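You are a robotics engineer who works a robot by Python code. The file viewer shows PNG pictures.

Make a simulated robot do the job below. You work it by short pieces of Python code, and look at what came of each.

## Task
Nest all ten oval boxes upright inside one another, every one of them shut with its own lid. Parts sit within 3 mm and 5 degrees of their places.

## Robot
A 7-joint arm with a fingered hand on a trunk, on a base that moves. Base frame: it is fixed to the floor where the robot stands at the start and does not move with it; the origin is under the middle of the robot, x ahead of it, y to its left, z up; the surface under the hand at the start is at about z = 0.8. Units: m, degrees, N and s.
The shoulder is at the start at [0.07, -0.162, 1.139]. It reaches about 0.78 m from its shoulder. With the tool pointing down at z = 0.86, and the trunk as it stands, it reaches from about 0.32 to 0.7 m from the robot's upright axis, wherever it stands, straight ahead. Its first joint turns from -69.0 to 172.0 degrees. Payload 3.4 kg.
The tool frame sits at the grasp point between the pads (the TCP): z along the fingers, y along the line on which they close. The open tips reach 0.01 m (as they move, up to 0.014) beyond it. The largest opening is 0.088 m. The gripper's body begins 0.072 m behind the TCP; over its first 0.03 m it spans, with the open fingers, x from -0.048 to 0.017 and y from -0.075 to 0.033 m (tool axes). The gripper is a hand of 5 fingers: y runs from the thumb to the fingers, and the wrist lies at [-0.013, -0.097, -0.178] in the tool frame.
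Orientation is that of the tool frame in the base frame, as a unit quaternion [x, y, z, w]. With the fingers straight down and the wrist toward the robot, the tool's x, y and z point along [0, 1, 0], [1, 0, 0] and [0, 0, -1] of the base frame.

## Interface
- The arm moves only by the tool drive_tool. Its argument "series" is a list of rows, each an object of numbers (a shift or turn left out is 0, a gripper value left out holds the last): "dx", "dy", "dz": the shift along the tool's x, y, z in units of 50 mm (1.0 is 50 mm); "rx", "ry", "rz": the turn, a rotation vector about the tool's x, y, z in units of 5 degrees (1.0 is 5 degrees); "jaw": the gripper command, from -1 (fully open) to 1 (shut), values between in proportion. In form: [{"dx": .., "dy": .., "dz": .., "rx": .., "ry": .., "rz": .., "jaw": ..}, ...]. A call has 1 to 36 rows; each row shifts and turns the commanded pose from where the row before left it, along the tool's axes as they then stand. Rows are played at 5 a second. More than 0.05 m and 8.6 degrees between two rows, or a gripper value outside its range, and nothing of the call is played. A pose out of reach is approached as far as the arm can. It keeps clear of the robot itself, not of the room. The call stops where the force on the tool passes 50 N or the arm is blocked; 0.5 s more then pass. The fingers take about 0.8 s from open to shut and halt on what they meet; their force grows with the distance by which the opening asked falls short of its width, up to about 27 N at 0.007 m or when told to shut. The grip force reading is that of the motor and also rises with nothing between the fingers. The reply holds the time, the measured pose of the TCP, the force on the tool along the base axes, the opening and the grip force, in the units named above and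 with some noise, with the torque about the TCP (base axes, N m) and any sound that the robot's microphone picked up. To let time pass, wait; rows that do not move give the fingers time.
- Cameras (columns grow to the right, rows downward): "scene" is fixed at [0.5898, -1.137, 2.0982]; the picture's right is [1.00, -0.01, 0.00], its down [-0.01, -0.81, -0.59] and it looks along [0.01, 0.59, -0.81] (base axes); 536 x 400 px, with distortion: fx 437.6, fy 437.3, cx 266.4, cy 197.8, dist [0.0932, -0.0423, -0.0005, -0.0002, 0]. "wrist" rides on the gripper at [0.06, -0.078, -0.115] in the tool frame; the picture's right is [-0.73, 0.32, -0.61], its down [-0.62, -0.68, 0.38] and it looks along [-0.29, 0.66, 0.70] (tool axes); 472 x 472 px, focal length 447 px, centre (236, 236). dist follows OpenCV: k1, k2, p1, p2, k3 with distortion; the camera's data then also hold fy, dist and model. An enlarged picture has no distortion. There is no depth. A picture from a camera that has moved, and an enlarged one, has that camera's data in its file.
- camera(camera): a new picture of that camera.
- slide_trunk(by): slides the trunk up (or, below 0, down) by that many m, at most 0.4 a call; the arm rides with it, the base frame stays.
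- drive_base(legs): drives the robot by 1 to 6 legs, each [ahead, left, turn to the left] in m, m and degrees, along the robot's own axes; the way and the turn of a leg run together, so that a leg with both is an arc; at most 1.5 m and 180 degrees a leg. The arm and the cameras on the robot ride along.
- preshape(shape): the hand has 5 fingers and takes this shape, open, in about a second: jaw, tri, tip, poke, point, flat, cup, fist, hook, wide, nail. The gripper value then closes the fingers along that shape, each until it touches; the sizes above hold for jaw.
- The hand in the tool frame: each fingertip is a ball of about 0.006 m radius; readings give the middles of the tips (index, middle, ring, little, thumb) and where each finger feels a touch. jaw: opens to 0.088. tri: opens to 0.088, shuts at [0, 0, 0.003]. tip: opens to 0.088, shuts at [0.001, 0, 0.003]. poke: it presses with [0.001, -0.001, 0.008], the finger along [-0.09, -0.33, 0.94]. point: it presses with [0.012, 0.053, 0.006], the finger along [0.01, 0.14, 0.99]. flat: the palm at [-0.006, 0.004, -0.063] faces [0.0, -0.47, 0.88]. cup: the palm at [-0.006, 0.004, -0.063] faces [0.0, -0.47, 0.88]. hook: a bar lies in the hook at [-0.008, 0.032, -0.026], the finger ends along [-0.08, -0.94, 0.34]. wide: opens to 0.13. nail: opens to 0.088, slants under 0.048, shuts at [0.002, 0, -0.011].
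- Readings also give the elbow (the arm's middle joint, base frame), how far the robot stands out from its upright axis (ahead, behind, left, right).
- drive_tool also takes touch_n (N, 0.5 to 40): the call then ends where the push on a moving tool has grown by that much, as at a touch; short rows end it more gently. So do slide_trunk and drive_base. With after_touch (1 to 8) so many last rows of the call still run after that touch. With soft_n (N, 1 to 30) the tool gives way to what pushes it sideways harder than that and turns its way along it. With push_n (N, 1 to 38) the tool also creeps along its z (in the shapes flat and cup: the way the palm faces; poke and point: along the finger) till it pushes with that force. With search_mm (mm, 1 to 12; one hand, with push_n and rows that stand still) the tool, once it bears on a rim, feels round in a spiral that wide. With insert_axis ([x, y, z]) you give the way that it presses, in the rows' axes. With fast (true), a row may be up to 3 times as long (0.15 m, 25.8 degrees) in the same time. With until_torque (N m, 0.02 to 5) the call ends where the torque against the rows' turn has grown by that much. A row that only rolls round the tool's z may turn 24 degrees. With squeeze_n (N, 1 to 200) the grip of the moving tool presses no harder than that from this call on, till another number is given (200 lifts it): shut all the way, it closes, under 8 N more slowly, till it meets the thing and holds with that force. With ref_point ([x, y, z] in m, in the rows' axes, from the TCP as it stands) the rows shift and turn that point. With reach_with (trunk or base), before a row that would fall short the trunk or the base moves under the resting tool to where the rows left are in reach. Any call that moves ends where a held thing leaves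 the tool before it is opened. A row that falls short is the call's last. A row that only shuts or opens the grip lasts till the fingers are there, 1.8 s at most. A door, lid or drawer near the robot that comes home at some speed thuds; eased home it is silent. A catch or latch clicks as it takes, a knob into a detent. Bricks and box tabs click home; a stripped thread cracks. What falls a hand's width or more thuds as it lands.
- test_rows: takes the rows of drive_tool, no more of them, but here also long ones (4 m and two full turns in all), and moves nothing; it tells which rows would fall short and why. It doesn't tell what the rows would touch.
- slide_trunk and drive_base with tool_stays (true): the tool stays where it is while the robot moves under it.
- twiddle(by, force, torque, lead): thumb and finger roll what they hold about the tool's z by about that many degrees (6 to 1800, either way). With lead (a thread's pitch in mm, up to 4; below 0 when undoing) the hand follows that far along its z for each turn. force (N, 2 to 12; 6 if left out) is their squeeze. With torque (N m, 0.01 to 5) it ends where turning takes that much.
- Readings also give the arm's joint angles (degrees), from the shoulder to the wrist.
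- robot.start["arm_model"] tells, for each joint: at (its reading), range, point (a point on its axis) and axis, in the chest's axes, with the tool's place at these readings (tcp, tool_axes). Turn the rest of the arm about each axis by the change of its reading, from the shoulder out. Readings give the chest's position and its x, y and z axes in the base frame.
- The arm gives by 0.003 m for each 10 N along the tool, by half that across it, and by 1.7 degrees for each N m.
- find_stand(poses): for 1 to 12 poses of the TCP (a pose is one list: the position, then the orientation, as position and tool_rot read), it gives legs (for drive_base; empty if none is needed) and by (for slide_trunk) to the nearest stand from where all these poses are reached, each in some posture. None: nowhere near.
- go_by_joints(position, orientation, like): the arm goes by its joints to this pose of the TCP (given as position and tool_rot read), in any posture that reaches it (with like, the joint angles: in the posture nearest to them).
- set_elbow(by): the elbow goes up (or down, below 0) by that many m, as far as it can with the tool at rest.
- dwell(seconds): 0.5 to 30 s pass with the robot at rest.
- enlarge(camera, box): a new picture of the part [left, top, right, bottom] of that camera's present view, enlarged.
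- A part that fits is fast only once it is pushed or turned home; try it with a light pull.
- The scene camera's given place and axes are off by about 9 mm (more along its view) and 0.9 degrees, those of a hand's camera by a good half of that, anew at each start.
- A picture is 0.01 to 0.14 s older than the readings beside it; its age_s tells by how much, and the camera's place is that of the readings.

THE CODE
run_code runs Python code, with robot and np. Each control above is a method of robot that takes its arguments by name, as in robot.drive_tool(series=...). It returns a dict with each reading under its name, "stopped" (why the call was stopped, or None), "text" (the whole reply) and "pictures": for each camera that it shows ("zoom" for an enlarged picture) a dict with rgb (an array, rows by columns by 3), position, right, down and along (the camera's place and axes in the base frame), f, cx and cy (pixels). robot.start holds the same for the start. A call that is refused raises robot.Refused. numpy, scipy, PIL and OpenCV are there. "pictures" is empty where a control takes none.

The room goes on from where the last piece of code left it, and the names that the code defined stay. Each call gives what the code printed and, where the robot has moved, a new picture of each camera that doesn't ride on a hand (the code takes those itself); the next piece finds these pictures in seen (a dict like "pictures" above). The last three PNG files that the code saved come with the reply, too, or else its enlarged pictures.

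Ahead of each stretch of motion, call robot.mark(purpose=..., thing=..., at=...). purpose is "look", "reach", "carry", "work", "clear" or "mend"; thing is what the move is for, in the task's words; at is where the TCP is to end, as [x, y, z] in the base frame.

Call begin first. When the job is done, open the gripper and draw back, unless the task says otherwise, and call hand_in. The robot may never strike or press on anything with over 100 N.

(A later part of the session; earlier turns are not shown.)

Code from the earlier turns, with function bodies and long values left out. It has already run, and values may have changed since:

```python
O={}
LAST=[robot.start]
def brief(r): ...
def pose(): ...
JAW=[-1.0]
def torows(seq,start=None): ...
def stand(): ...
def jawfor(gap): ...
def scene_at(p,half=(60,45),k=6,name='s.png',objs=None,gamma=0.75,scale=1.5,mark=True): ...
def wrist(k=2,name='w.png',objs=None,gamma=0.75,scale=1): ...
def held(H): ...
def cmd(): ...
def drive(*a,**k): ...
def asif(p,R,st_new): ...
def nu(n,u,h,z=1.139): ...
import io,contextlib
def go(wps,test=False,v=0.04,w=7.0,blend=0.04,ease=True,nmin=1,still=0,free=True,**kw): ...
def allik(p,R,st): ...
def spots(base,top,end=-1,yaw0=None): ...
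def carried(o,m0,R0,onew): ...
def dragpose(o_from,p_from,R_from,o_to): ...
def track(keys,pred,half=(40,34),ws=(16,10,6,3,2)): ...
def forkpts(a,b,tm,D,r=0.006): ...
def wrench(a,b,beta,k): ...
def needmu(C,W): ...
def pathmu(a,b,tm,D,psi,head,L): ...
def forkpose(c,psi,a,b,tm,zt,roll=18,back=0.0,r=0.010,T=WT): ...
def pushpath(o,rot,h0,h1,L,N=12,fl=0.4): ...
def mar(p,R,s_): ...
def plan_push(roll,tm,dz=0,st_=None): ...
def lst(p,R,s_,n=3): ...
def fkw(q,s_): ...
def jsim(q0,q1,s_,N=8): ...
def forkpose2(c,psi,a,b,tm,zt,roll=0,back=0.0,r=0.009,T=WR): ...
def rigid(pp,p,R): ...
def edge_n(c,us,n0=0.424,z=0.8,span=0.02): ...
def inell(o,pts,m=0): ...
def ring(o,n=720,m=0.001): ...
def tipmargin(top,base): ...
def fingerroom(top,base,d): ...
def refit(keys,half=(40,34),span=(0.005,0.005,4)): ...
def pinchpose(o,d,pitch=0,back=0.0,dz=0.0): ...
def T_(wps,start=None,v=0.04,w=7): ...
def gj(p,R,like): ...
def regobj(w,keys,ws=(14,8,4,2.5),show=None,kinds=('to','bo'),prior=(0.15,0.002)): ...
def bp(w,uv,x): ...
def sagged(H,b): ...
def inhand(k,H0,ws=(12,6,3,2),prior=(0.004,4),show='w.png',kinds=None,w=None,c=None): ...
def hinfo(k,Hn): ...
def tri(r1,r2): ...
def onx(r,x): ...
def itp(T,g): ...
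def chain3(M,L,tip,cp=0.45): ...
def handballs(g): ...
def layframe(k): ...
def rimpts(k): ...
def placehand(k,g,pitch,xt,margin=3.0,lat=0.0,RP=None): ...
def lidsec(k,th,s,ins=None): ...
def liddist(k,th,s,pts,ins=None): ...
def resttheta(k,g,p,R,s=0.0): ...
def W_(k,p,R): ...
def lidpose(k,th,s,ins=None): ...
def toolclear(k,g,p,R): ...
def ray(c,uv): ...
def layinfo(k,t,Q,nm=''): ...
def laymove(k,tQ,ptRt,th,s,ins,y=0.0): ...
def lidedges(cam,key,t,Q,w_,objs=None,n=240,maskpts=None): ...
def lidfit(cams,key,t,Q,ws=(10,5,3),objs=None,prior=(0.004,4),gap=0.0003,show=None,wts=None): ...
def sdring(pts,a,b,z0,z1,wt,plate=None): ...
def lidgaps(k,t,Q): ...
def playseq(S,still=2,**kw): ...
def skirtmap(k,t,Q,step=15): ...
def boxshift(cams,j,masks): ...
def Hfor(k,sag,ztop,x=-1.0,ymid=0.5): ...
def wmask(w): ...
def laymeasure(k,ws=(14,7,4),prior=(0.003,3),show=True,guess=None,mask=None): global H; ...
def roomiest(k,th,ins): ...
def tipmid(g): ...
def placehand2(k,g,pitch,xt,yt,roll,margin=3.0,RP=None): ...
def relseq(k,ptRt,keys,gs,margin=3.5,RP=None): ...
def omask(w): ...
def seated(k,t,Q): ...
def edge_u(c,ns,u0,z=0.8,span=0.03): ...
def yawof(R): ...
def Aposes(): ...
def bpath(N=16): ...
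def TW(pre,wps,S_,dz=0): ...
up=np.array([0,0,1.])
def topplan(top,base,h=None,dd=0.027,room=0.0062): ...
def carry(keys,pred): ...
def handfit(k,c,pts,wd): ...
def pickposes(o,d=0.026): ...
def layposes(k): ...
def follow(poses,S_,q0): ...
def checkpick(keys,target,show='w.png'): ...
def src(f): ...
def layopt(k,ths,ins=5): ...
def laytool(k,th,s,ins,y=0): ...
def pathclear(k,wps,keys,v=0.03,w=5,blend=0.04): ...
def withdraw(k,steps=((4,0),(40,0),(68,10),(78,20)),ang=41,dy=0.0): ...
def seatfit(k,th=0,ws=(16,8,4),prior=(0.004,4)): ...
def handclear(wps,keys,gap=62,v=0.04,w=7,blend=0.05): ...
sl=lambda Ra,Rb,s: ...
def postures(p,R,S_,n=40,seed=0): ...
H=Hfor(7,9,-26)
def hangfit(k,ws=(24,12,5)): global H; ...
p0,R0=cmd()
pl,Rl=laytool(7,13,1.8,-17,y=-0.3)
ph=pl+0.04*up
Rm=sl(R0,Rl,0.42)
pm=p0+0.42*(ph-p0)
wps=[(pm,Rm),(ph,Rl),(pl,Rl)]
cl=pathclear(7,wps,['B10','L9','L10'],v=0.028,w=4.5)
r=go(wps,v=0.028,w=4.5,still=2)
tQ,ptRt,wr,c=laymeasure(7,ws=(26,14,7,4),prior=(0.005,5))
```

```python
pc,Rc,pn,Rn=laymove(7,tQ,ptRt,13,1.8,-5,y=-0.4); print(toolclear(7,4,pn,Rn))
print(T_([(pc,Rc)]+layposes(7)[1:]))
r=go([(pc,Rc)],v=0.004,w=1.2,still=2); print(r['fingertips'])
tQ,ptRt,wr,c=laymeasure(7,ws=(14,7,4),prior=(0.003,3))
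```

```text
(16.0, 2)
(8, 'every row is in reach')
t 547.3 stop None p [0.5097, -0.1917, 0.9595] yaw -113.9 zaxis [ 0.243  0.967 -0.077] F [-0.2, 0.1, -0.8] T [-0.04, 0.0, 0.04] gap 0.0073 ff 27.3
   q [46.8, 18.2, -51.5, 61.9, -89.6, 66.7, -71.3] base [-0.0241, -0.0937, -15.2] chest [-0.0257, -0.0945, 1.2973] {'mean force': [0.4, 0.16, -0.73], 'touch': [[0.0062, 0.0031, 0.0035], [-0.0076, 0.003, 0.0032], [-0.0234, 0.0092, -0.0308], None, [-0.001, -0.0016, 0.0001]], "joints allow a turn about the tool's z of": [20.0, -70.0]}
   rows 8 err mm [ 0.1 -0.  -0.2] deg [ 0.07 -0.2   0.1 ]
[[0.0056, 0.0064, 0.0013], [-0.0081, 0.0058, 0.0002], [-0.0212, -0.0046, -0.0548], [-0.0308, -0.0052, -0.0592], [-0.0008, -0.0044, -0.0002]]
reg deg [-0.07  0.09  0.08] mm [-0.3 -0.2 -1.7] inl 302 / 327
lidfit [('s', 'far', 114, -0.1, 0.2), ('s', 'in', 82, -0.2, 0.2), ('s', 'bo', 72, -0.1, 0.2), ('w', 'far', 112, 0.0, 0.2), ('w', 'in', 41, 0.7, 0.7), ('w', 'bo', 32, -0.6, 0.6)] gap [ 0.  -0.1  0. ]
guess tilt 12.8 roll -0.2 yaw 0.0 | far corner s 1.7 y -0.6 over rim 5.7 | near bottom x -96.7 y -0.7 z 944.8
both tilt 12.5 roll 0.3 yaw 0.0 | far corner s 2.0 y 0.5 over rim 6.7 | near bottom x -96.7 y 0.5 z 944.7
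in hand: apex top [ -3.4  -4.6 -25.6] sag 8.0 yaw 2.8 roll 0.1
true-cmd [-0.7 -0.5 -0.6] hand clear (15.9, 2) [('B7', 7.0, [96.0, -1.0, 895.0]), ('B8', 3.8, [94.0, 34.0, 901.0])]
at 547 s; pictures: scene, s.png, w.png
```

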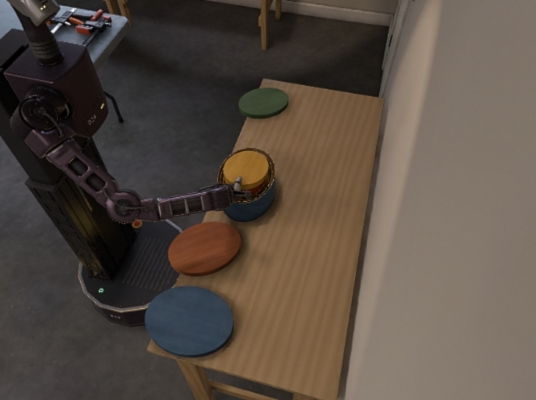

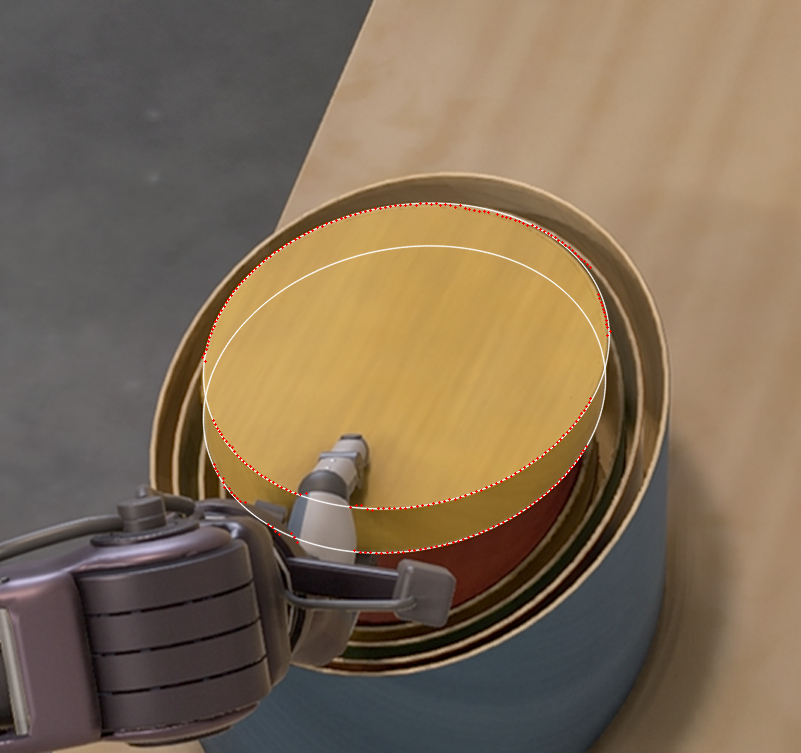

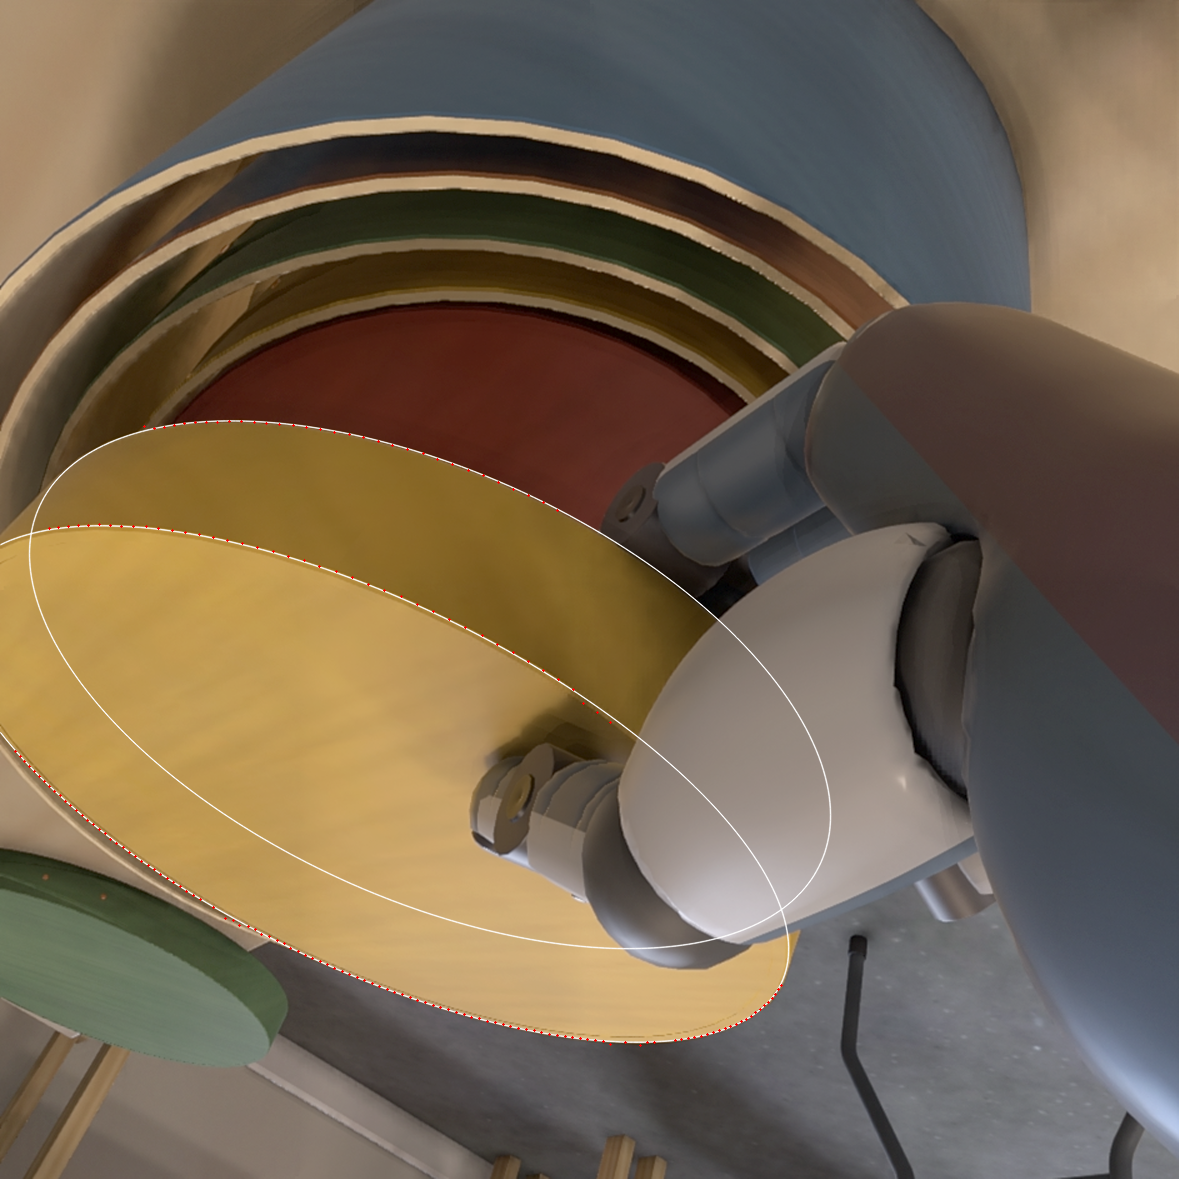

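```python
pc,Rc,pn,Rn=laymove(7,tQ,ptRt,13,1.9,5.5,y=-0.3); print(toolclear(7,4,pn,Rn))
r=go([(pc,Rc)],v=0.003,w=1.2,still=2); print(r['fingertips'])
tQ,ptRt,wr,c=laymeasure(7,ws=(14,7,4),prior=(0.003,3))
```

```text
(6.0, 2)
t 549.2 stop None p [0.5098, -0.192, 0.9488] yaw -112.6 zaxis [ 0.246  0.966 -0.084] F [0.4, 1.3, 0.7] T [0.01, -0.01, -0.03] gap 0.0074 ff 27.4
   q [46.6, 17.3, -51.7, 59.6, -89.7, 66.1, -73.1] base [-0.0241, -0.0937, -15.2] chest [-0.0257, -0.0944, 1.2973] {'mean force': [-0.02, 0.15, -0.37], 'touch': [[0.0056, 0.0024, 0.0034], [-0.0074, 0.0031, 0.0029], [-0.023, 0.0069, -0.0323], None, [-0.0007, -0.0007, -0.0004]], "joints allow a turn about the tool's z of": [20.0, -70.0]}
   rows 8 err mm [-0.6 -0.5 -0.1] deg [ 0.23  0.1  -0.19]
[[0.0056, 0.0064, 0.0013], [-0.0083, 0.0057, -0.0007], [-0.0212, -0.0046, -0.0548], [-0.0308, -0.0052, -0.0592], [-0.0008, -0.0044, -0.0002]]
reg deg [-0.04  0.13  0.09] mm [-0.2 -0.1 -0.9] inl 331 / 355
lidfit [('s', 'far', 108, -0.1, 0.3), ('s', 'in', 82, 0.0, 0.2), ('s', 'bo', 72, -0.2, 0.2), ('w', 'far', 110, -0.0, 0.4), ('w', 'in', 41, 0.9, 0.9), ('w', 'bo', 32, -1.0, 1.0)] gap [-0.  -0.   0.1]
guess tilt 12.9 roll 0.2 yaw 0.0 | far corner s 2.0 y -0.1 over rim -4.7 | near bottom x -96.4 y -0.1 z 934.7
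both tilt 12.3 roll 0.6 yaw 1.4 | far corner s 2.3 y 2.8 over rim -2.9 | near bottom x -96.5 y -2.0 z 934.6
in hand: apex top [ -1.4  -4.5 -26. ] sag 7.4 yaw 1.4 roll 0.2
true-cmd [-0.5 -0.1 -0.1] hand clear (6.3, 2) [('B7', 1.7, [84.0, -36.0, 895.0]), ('B8', 0.4, [57.0, 64.0, 901.0])]
at 549 s; pictures: scene, s.png, w.png
```

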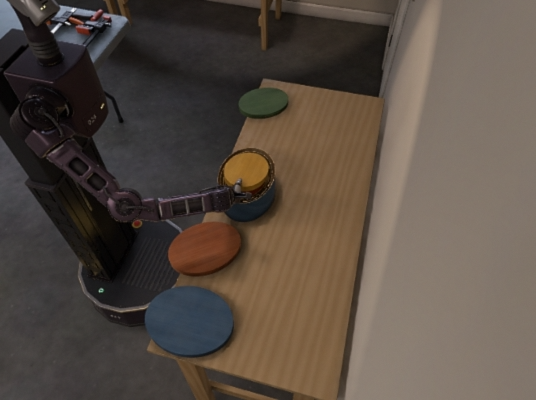

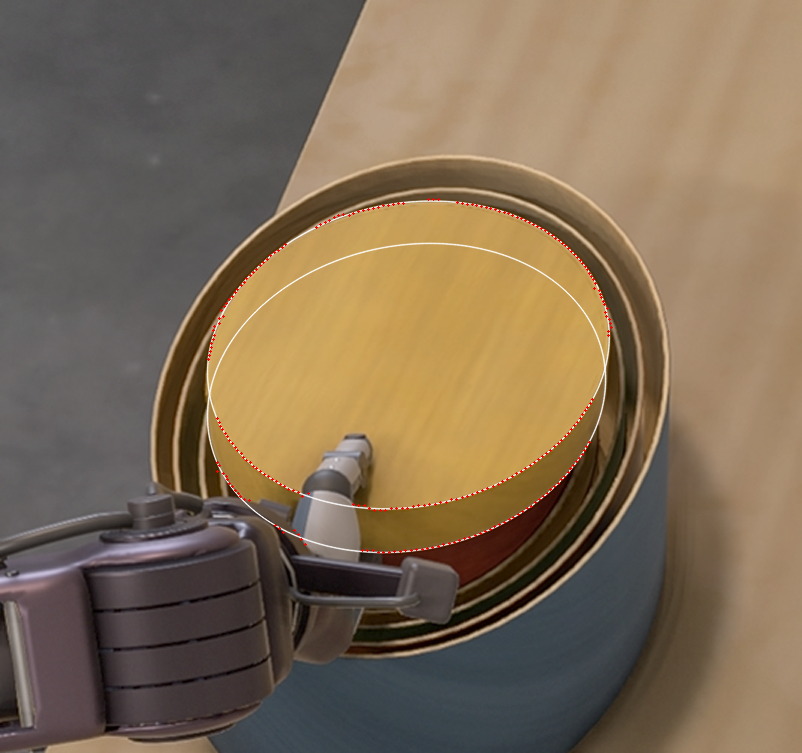

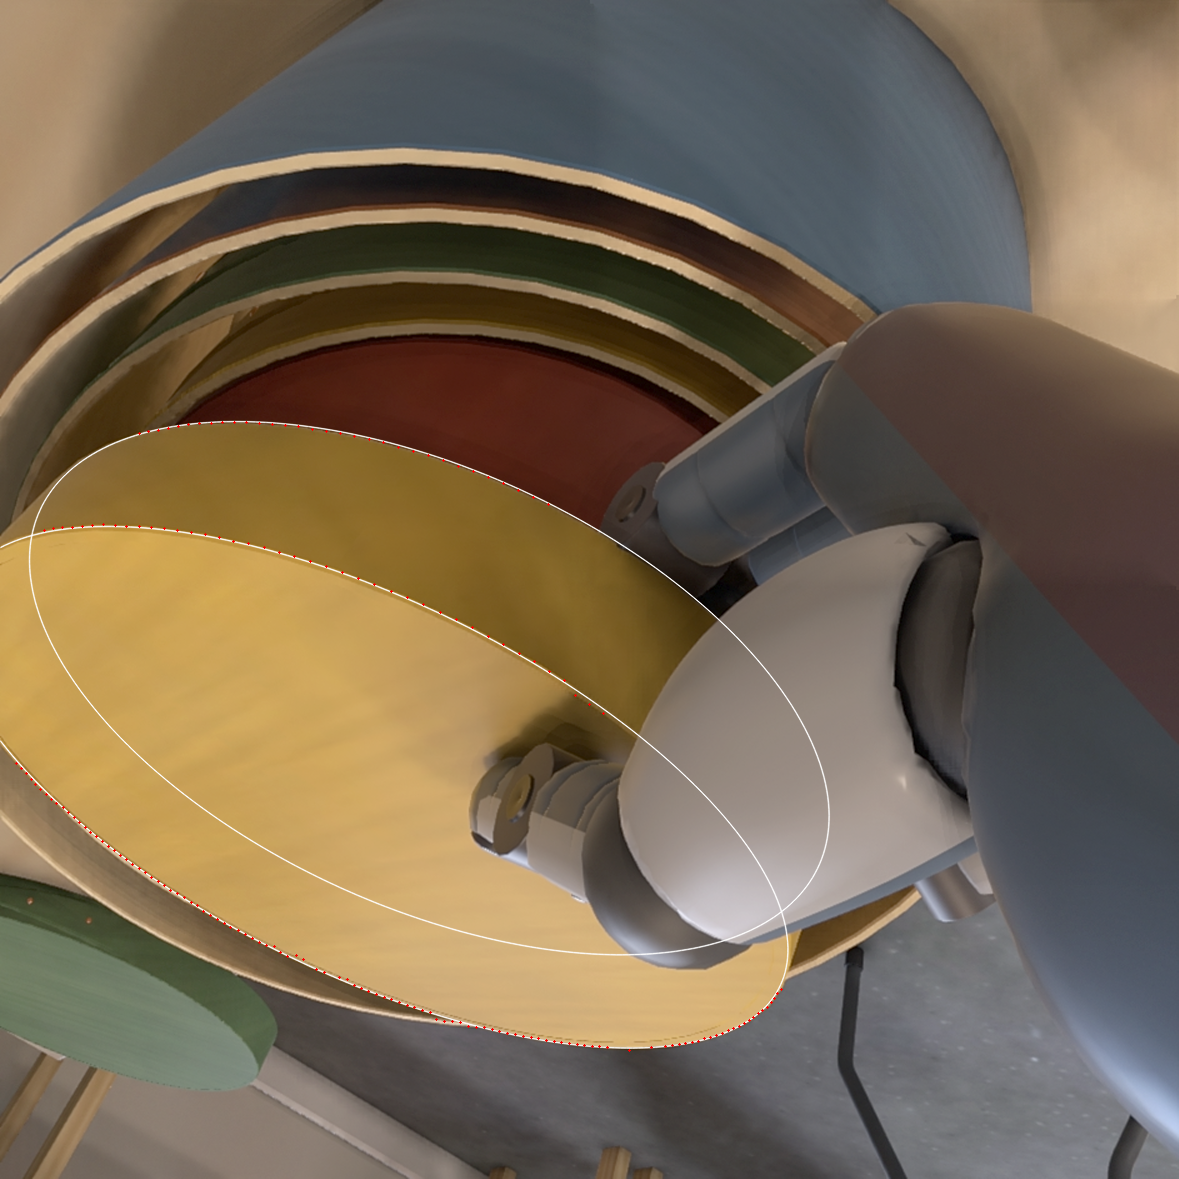

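```python
pc,Rc,pn,Rn=laymove(7,tQ,ptRt,13,1.7,5.8,y=-0.6); print(toolclear(7,4,pn,Rn))
r=go([(pc,Rc)],v=0.002,w=0.6,still=2); print(r['fingertips'])
tQ,ptRt,wr,c=laymeasure(7,ws=(10,6,4),prior=(0.002,1.5))
```

```text
(6.3, 2)
t 550.7 stop None p [0.5102, -0.1915, 0.9478] yaw -105.1 zaxis [ 0.261  0.96  -0.097] F [0.0, 0.8, -0.3] T [-0.01, -0.03, 0.0] gap 0.0074 ff 27.0
   q [45.9, 18.2, -52.2, 62.0, -91.2, 64.7, -71.0] base [-0.0241, -0.0937, -15.2] chest [-0.0257, -0.0943, 1.2973] {'mean force': [0.37, 0.74, 0.21], 'touch': [[0.0057, 0.0038, 0.0027], [-0.0086, 0.0031, 0.0014], None, None, [-0.0007, -0.0025, -0.0006]], "joints allow a turn about the tool's z of": [30.0, -60.0]}
   rows 7 err mm [ 1.  -0.  -0.1] deg [ 0.02 -0.1   0.33]
[[0.0056, 0.0064, 0.0013], [-0.0083, 0.0057, -0.0007], [-0.0212, -0.0046, -0.0548], [-0.0308, -0.0052, -0.0592], [-0.0008, -0.0044, -0.0002]]
reg deg [-0.05  0.1   0.07] mm [ 0.1 -1.4 -0.2] inl 284 / 348
lidfit [('s', 'far', 118, -0.1, 0.3), ('s', 'in', 82, -0.1, 0.1), ('s', 'bo', 73, -0.2, 0.3), ('w', 'far', 103, 0.1, 0.2), ('w', 'in', 41, 1.0, 1.0), ('w', 'bo', 33, -1.4, 1.4)] gap [0.  0.1 0.3]
guess tilt 13.1 roll -0.1 yaw 0.2 | far corner s 1.4 y 0.4 over rim -6.2 | near bottom x -96.9 y -0.3 z 933.8
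both tilt 12.8 roll -0.3 yaw 0.4 | far corner s 1.3 y 0.6 over rim -5.4 | near bottom x -97.2 y -0.8 z 933.7
in hand: apex top [ -1.1  -4.4 -26.4] sag 7.1 yaw 1.2 roll -0.0
true-cmd [-1.6 -0.3 -0.2] hand clear (6.1, 2) [('B7', 1.3, [98.0, -3.0, 890.0]), ('B8', 1.4, [43.0, 70.0, 901.0])]
at 551 s; pictures: scene, s.png, w.png
```

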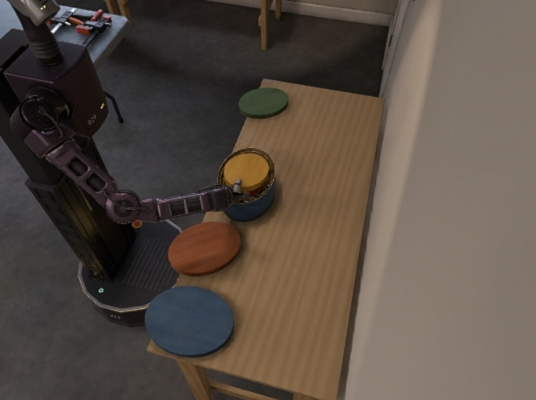

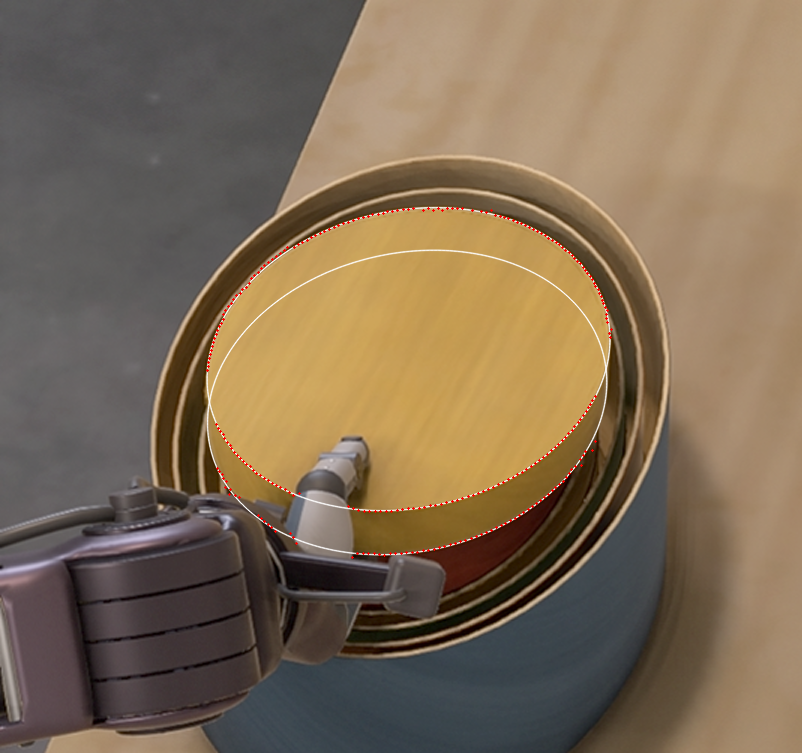

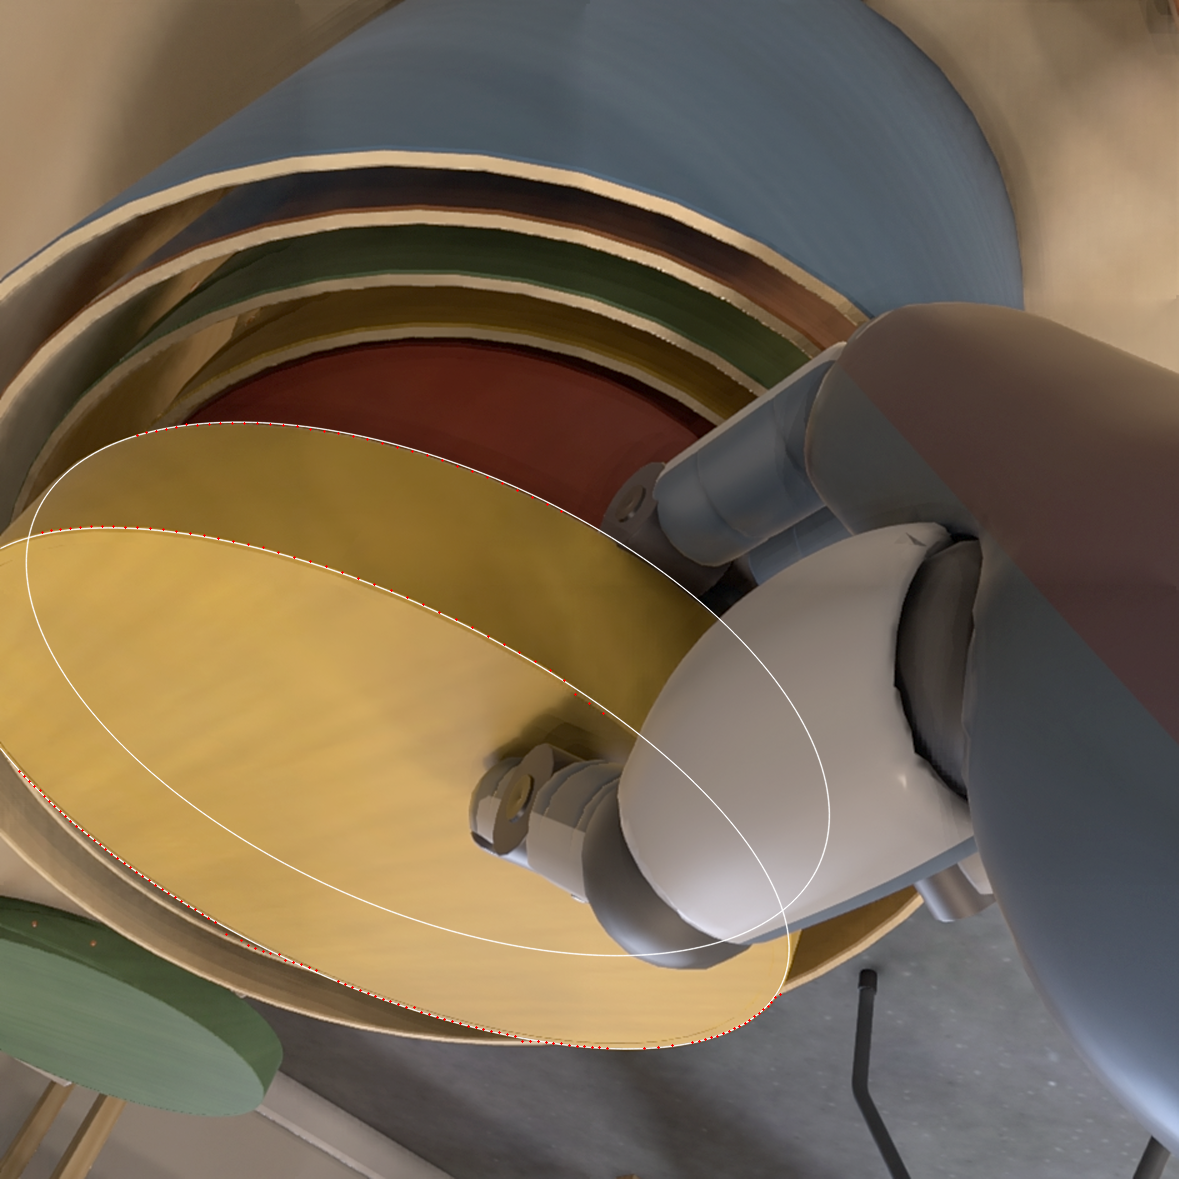

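```python
pt,Rt=ptRt; dcmd=cmd()[0]-pt; yt=-1.0
keys=[(9,7.5,0,yt,0),(14,9.5,0,yt,2),(22,15,-1.5,yt,5),(32,22,-5,yt,8),(44,29,-11,yt,8),(56,36,-19,yt,8),(62,40,-25,yt,8)]
S=relseq(7,ptRt,keys,np.arange(10,63,4),margin=5.2,RP=rimpts(7))
seq=[(p+dcmd,R,jawfor(g/1e3)) for p,R,g in S]; d=layframe(7)[1]@np.array([-np.cos(np.radians(41)),0,np.sin(np.radians(41))]); seq+=[(seq[-1][0]+d*s,seq[-1][1],seq[-1][2]) for s in(0.04,0.08)]
print(robot.test_rows(series=torows(seq,cmd()))['text'][:200]); print(follow([s[:2] for s in seq[::2]],stand(),LAST[0]['joint angles']))
```

```text
start [  4.    5.6 -66.1   0.   -0.2]
10 [-66.3  -2.1 944.9] tip [-66.1  -1.  934.2] 1 (5.9, 1) (np.float64(16.2), 0, 13)
14 [-66.   -2.4 943.5] tip [-66.1  -1.  930.7] 1 (5.6, 1) (np.float64(15.4), 0, 13)
18 [-66.   -2.9 942.7] tip [-66.9  -1.  927.8] 1 (5.5, 1) (np.float64(15.0), 0, 13)
22 [-65.8  -3.5 941.7] tip [-67.6  -1.  924.7] 1 (5.4, 1) (np.float64(14.6), 0, 14)
26 [-66.   -4.1 940.2] tip [-69.   -1.  921.3] 1 (5.2, 1) (np.float64(14.2), 0, 14)
30 [-65.9  -4.7 940. ] tip [-70.4  -1.  919.3] 1 (5.2, 1) (np.float64(14.2), 0, 14)
34 [-65.9  -5.2 940.6] tip [-72.1  -1.  918.3] 1 (5.2, 1) (np.float64(14.2), 0, 15)
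38 [-66.1  -5.5 940.8] tip [-74.1  -1.  916.9] 1 (5.2, 1) (np.float64(14.2), 0, 15)
42 [-66.2  -5.8 940.3] tip [-76.1  -1.  914.9] 1 (5.2, 1) (np.float64(14.0), 0, 15)
46 [-66.5  -6.1 939.3] tip [-78.4  -1.  912.5] 1 (5.2, 1) (np.float64(13.6), 0, 16)
50 [-67.   -6.4 938.4] tip [-81.1  -1.  910.4] 1 (5.2, 1) (np.float64(13.2), 0, 16)
54 [-67.4  -6.7 938.7] tip [-83.8  -1.  909.6] 1 (5.2, 1) (np.float64(13.2), 0, 17)
58 [-68.2  -7.  938.3] tip [-87.1  -1.  908.1] 1 (5.2, 1) (np.float64(12.6), 0, 18)
62 [-69.4  -7.3 938.6] tip [-91.1  -1.  907.6] 1 (5.2, 1) (np.float64(12.2), 0, 21)
every row is in reach
fingertips at the last pose, as now bent (base frame): [[0.501, -0.258, 0.985], [0.488, -0.255, 0.989], [0.467, -0.284, 1.033], [0.457, -0.282, 1.037], [0.498, -0.25, 0.996]]
([23, 28, 27, 24, 23, 21, 19, 17], array([  81.,   18., -105.,   66.,  -78.,   64.,  -38.]))
at 551 s; pictures: scene
```

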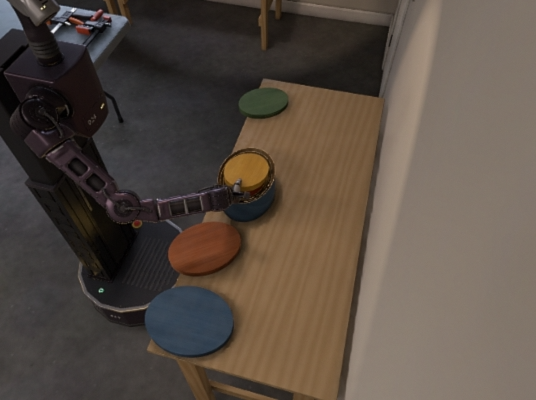

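```python
keys[-2:]=[(56,36,-18.5,yt,8),(62,40,-24,yt,8)]
with contextlib.redirect_stdout(io.StringIO()): S=relseq(7,ptRt,keys,np.arange(10,63,4),margin=5.2,RP=rimpts(7))
robot.mark(purpose='carry',thing='lid 7',at=[float(x) for x in S[-1][0]])
r=playseq(S); print(r.get('touch'))
t,Q=lidpose(7,11.5,3)
tQ,ptRt,wr,c=laymeasure(7,ws=(20,10,5),prior=(0.004,3),guess=(t,Q),mask=lambda w:wmask(w)|omask(w))
```

```text
t 554.0 stop None p [0.5142, -0.1948, 0.9388] yaw -119.4 zaxis [ 0.222  0.733 -0.643] F [-0.9, -0.2, -0.4] T [0.01, 0.03, 0.0] gap 0.0631 ff 0.0
   q [68.7, 12.2, -86.4, 59.2, -94.7, 72.1, -37.6] base [-0.0241, -0.0937, -15.2] chest [-0.0263, -0.0948, 1.2989] {'mean force': [-0.5, -0.04, -0.66], "joints allow a turn about the tool's z of": [20.0, -180.0]}
   tips [[0.0082, 0.0364, 0.0041], [-0.0071, 0.0372, 0.0035], [-0.0217, -0.0057, -0.0466], [-0.0308, -0.0074, -0.0523], [0.0, -0.0381, 0.003]]
None
reg deg [ 0.01 -0.07  0.02] mm [ 0.1  0.3 -0.6] inl 173 / 196
lidfit [('s', 'far', 46, -0.1, 0.8), ('s', 'in', 71, 0.1, 0.3), ('s', 'bo', 61, 0.0, 0.3), ('w', 'far', 11, 0.1, 0.3), ('w', 'in', 29, 0.0, 0.2), ('w', 'bo', 34, -0.3, 0.5)] gap [0.1 0.1 0.1]
guess tilt 11.5 roll 0.0 yaw -0.0 | far corner s 3.0 y -0.0 over rim -19.0 | near bottom x -96.4 y 0.0 z 915.7
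both tilt 11.3 roll 1.7 yaw -1.0 | far corner s 2.4 y -3.5 over rim -17.2 | near bottom x -97.0 y -0.0 z 917.0
in hand: apex top [ -4.7  17.1 -18.3] sag -28.6 yaw -3.3 roll -5.0
true-cmd [-1.1 -0.3 -0. ] hand clear (5.1, 1) [('B7', 0.9, [25.0, 69.0, 895.0]), ('B8', 0.4, [85.0, -49.0, 901.0])]
at 554 s; pictures: scene, s.png, w.png
```

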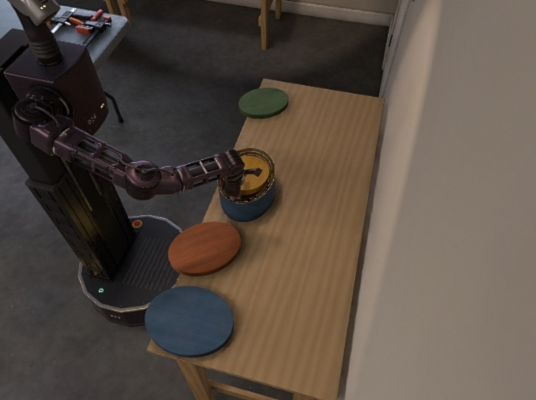

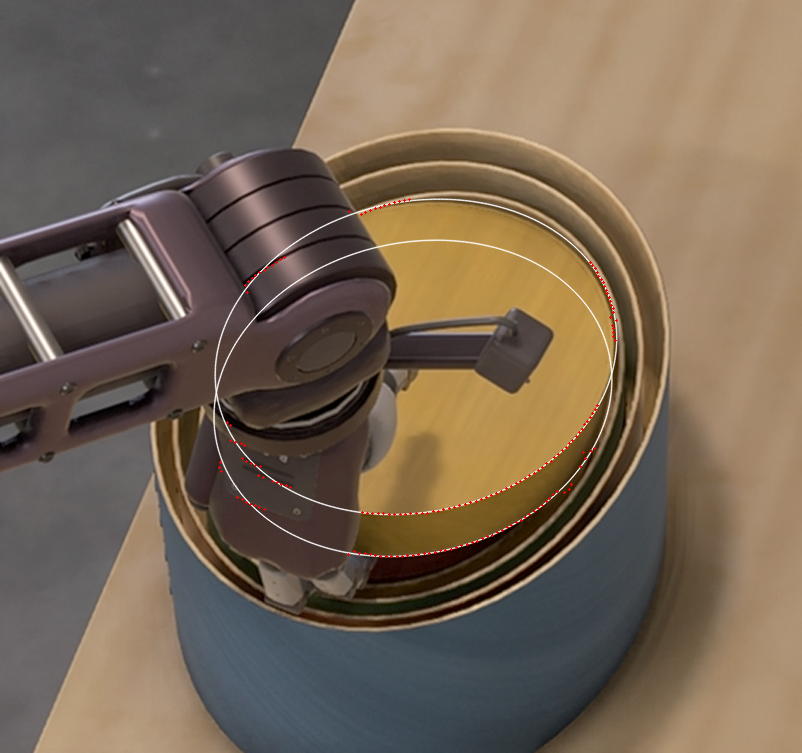

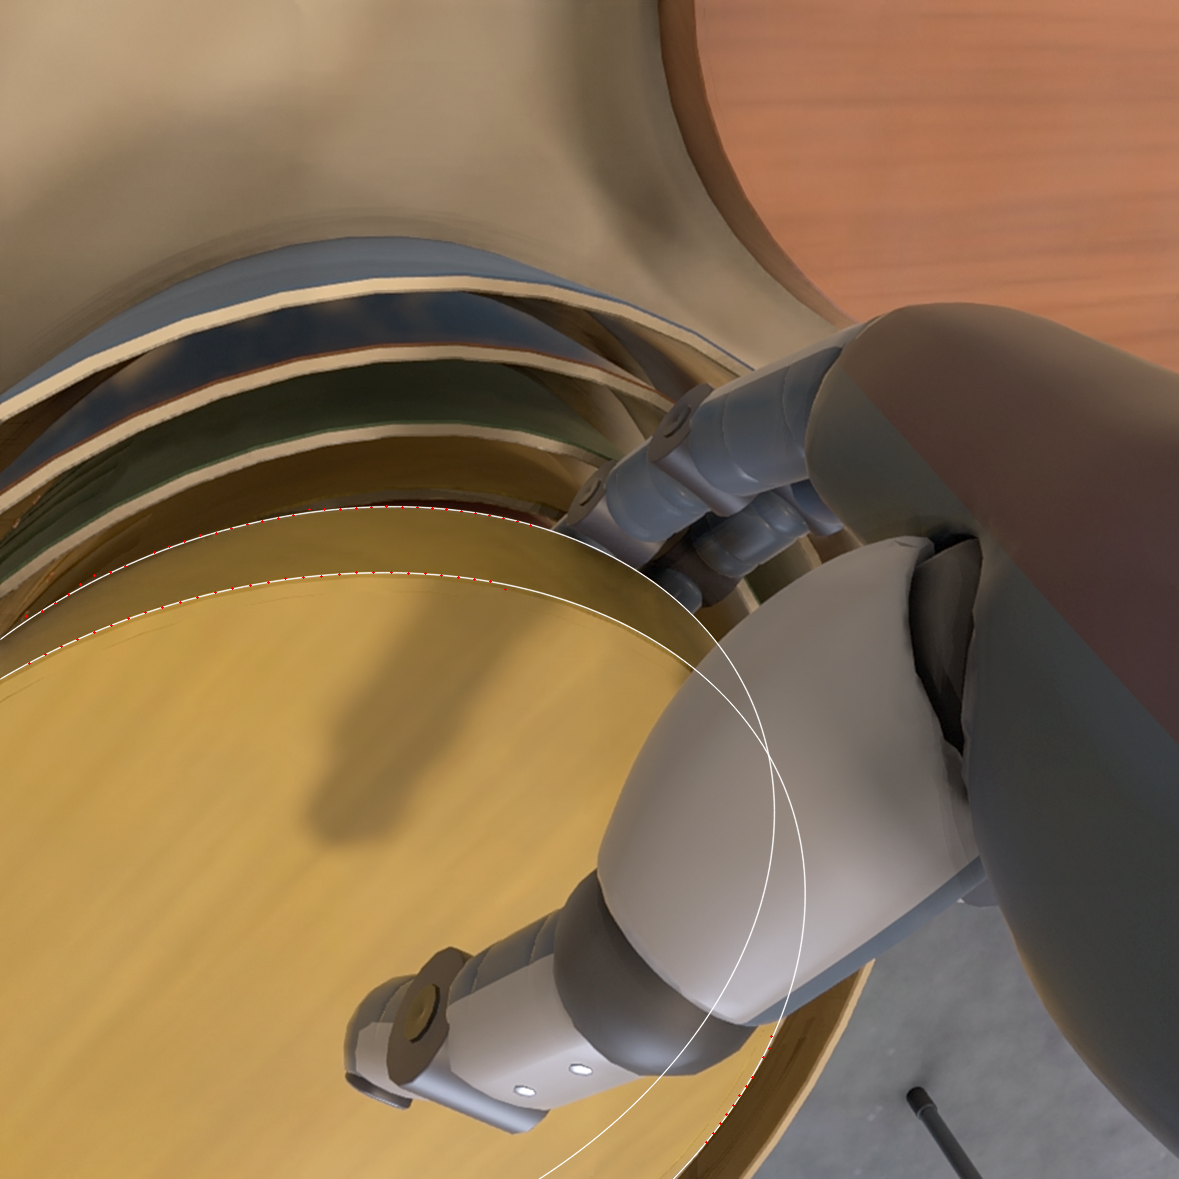

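```python
r=withdraw(7,dy=0.0)
tb,Qb=seatfit(7,prior=(0.003,2))
```

```text
[(6.2, 1), (13.6, 0), (42.0, 0), (60.0, 0)]
t 555.3 stop None p [0.4975, -0.2507, 1.0101] yaw -119.4 zaxis [ 0.222  0.733 -0.643] F [0.1, -0.3, 0.3] T [-0.01, 0.02, 0.0] gap 0.063 ff 0.0
   q [83.0, 24.2, -98.9, 73.5, -80.2, 70.0, -36.1] base [-0.0241, -0.0937, -15.2] chest [-0.0259, -0.0945, 1.2987] {'mean force': [-0.3, -0.12, 0.53], "joints allow a turn about the tool's z of": [30.0, -200.0]}
None []
reg deg [-0.    0.01  0.01] mm [-0.2 -0.5  0.1] inl 178 / 178
lidfit [('s', 'far', 85, -0.0, 0.1), ('s', 'in', 5, -1.2, 1.2), ('w', 'far', 8, 0.1, 0.3), ('w', 'in', 7, 1.2, 1.2)] gap [ 0.1 -0.1  0. ]
fit tilt -0.8 roll -0.4 yaw 0.7 | far corner s 0.9 y 0.4 over rim -15.2 | near bottom x -102.5 y -1.9 z 876.8
centre off (along,left) [-1.7 -0.7] top 0.8997, seated 0.8983
at 555 s; pictures: scene, s.png, w.png
```

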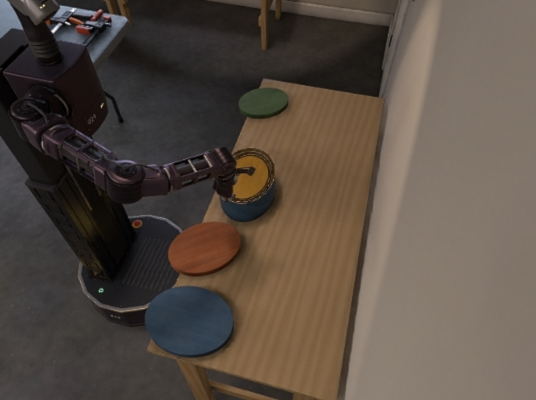

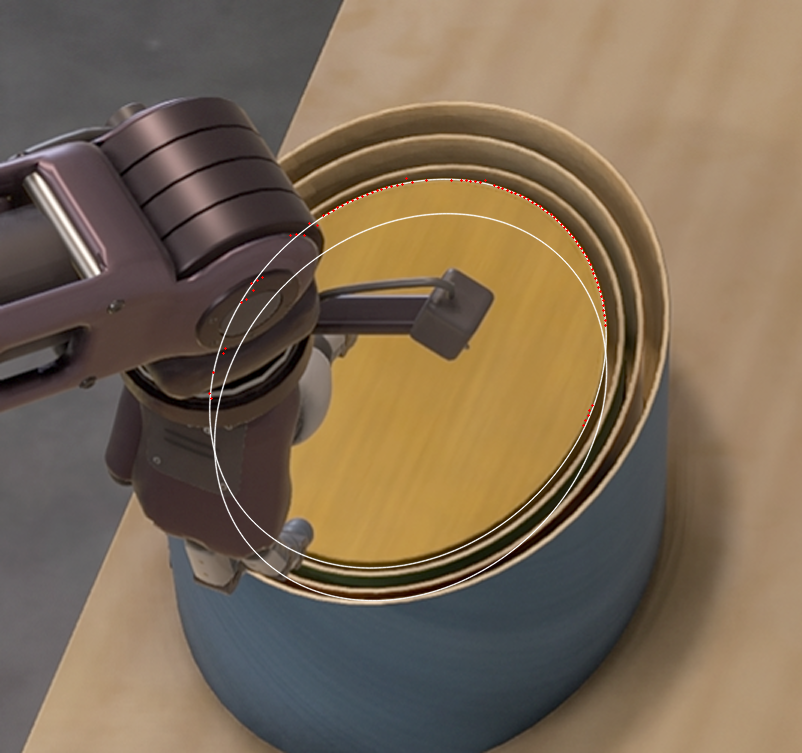

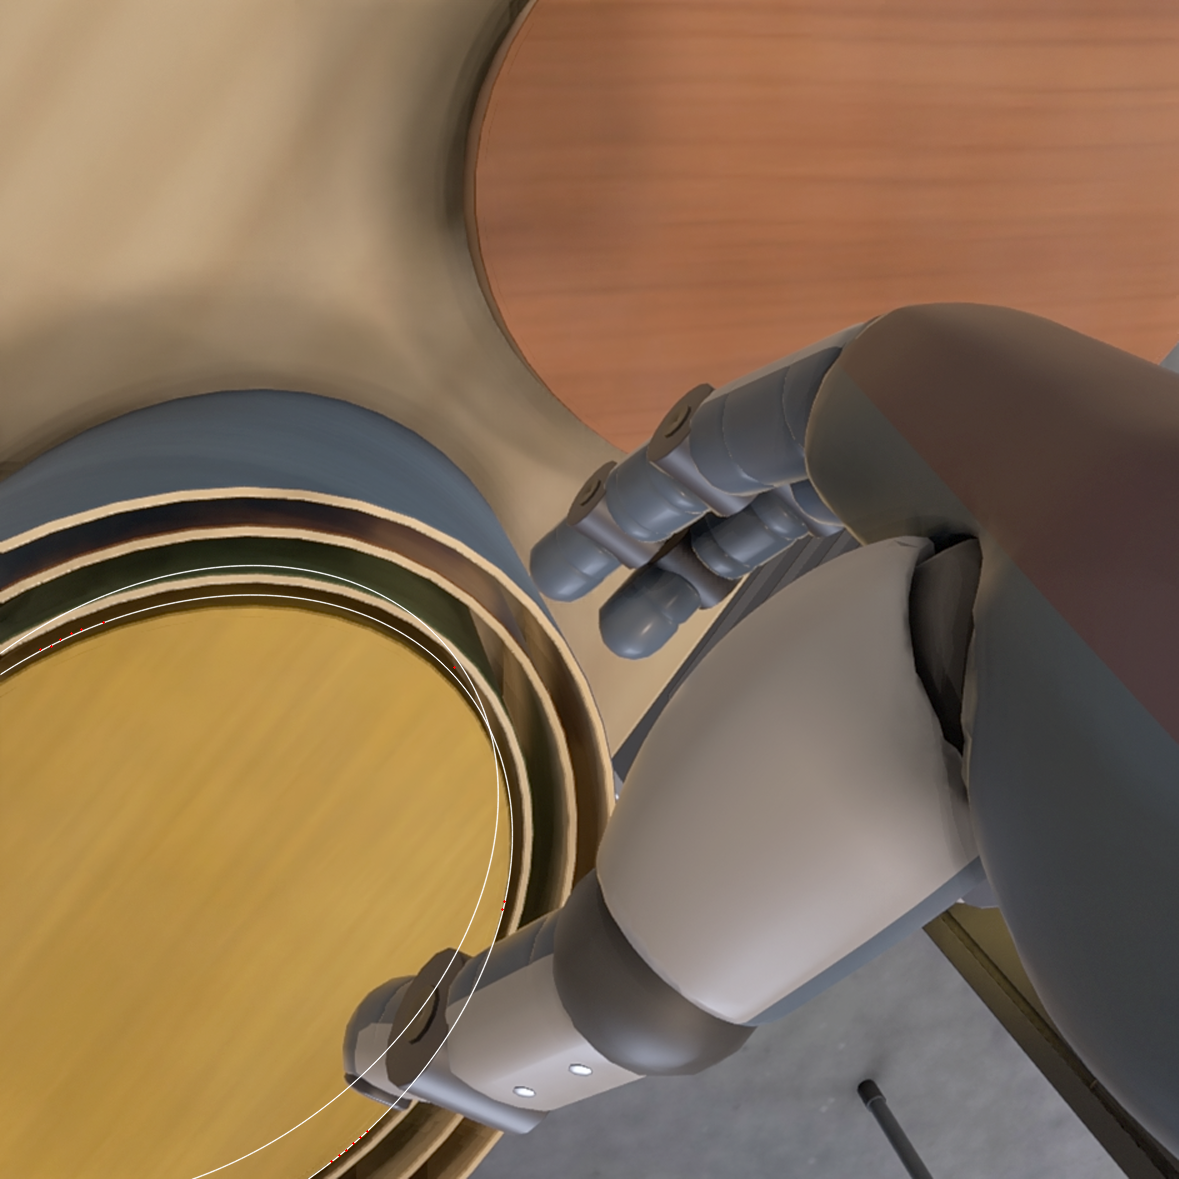

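```python
b=O['B7']; seated(7,np.r_[b[:2],0],layframe(7)[1])
refit(['L8']); NE=0.421; print(O['L8'],[(d,round(fingerroom(O['L8'],None,d)*1e3,1)) for d in(0.02,0.024,0.026,0.028)])
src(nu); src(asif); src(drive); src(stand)
```

```text
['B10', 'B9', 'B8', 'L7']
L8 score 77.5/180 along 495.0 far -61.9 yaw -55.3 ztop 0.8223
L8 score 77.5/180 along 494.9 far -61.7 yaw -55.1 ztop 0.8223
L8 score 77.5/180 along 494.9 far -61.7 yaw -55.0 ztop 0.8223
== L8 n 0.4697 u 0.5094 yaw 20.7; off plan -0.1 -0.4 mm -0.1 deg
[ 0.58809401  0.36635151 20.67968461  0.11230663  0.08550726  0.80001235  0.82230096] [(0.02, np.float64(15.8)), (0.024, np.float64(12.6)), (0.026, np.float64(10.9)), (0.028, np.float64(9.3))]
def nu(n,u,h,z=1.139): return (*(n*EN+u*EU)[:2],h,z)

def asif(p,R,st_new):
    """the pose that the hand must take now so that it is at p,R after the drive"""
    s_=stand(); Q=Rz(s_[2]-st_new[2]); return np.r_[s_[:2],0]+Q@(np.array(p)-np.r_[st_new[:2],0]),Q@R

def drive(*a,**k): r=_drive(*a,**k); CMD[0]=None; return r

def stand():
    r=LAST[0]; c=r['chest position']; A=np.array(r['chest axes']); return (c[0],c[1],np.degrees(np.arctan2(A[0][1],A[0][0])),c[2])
at 555 s; pictures: s.png
```

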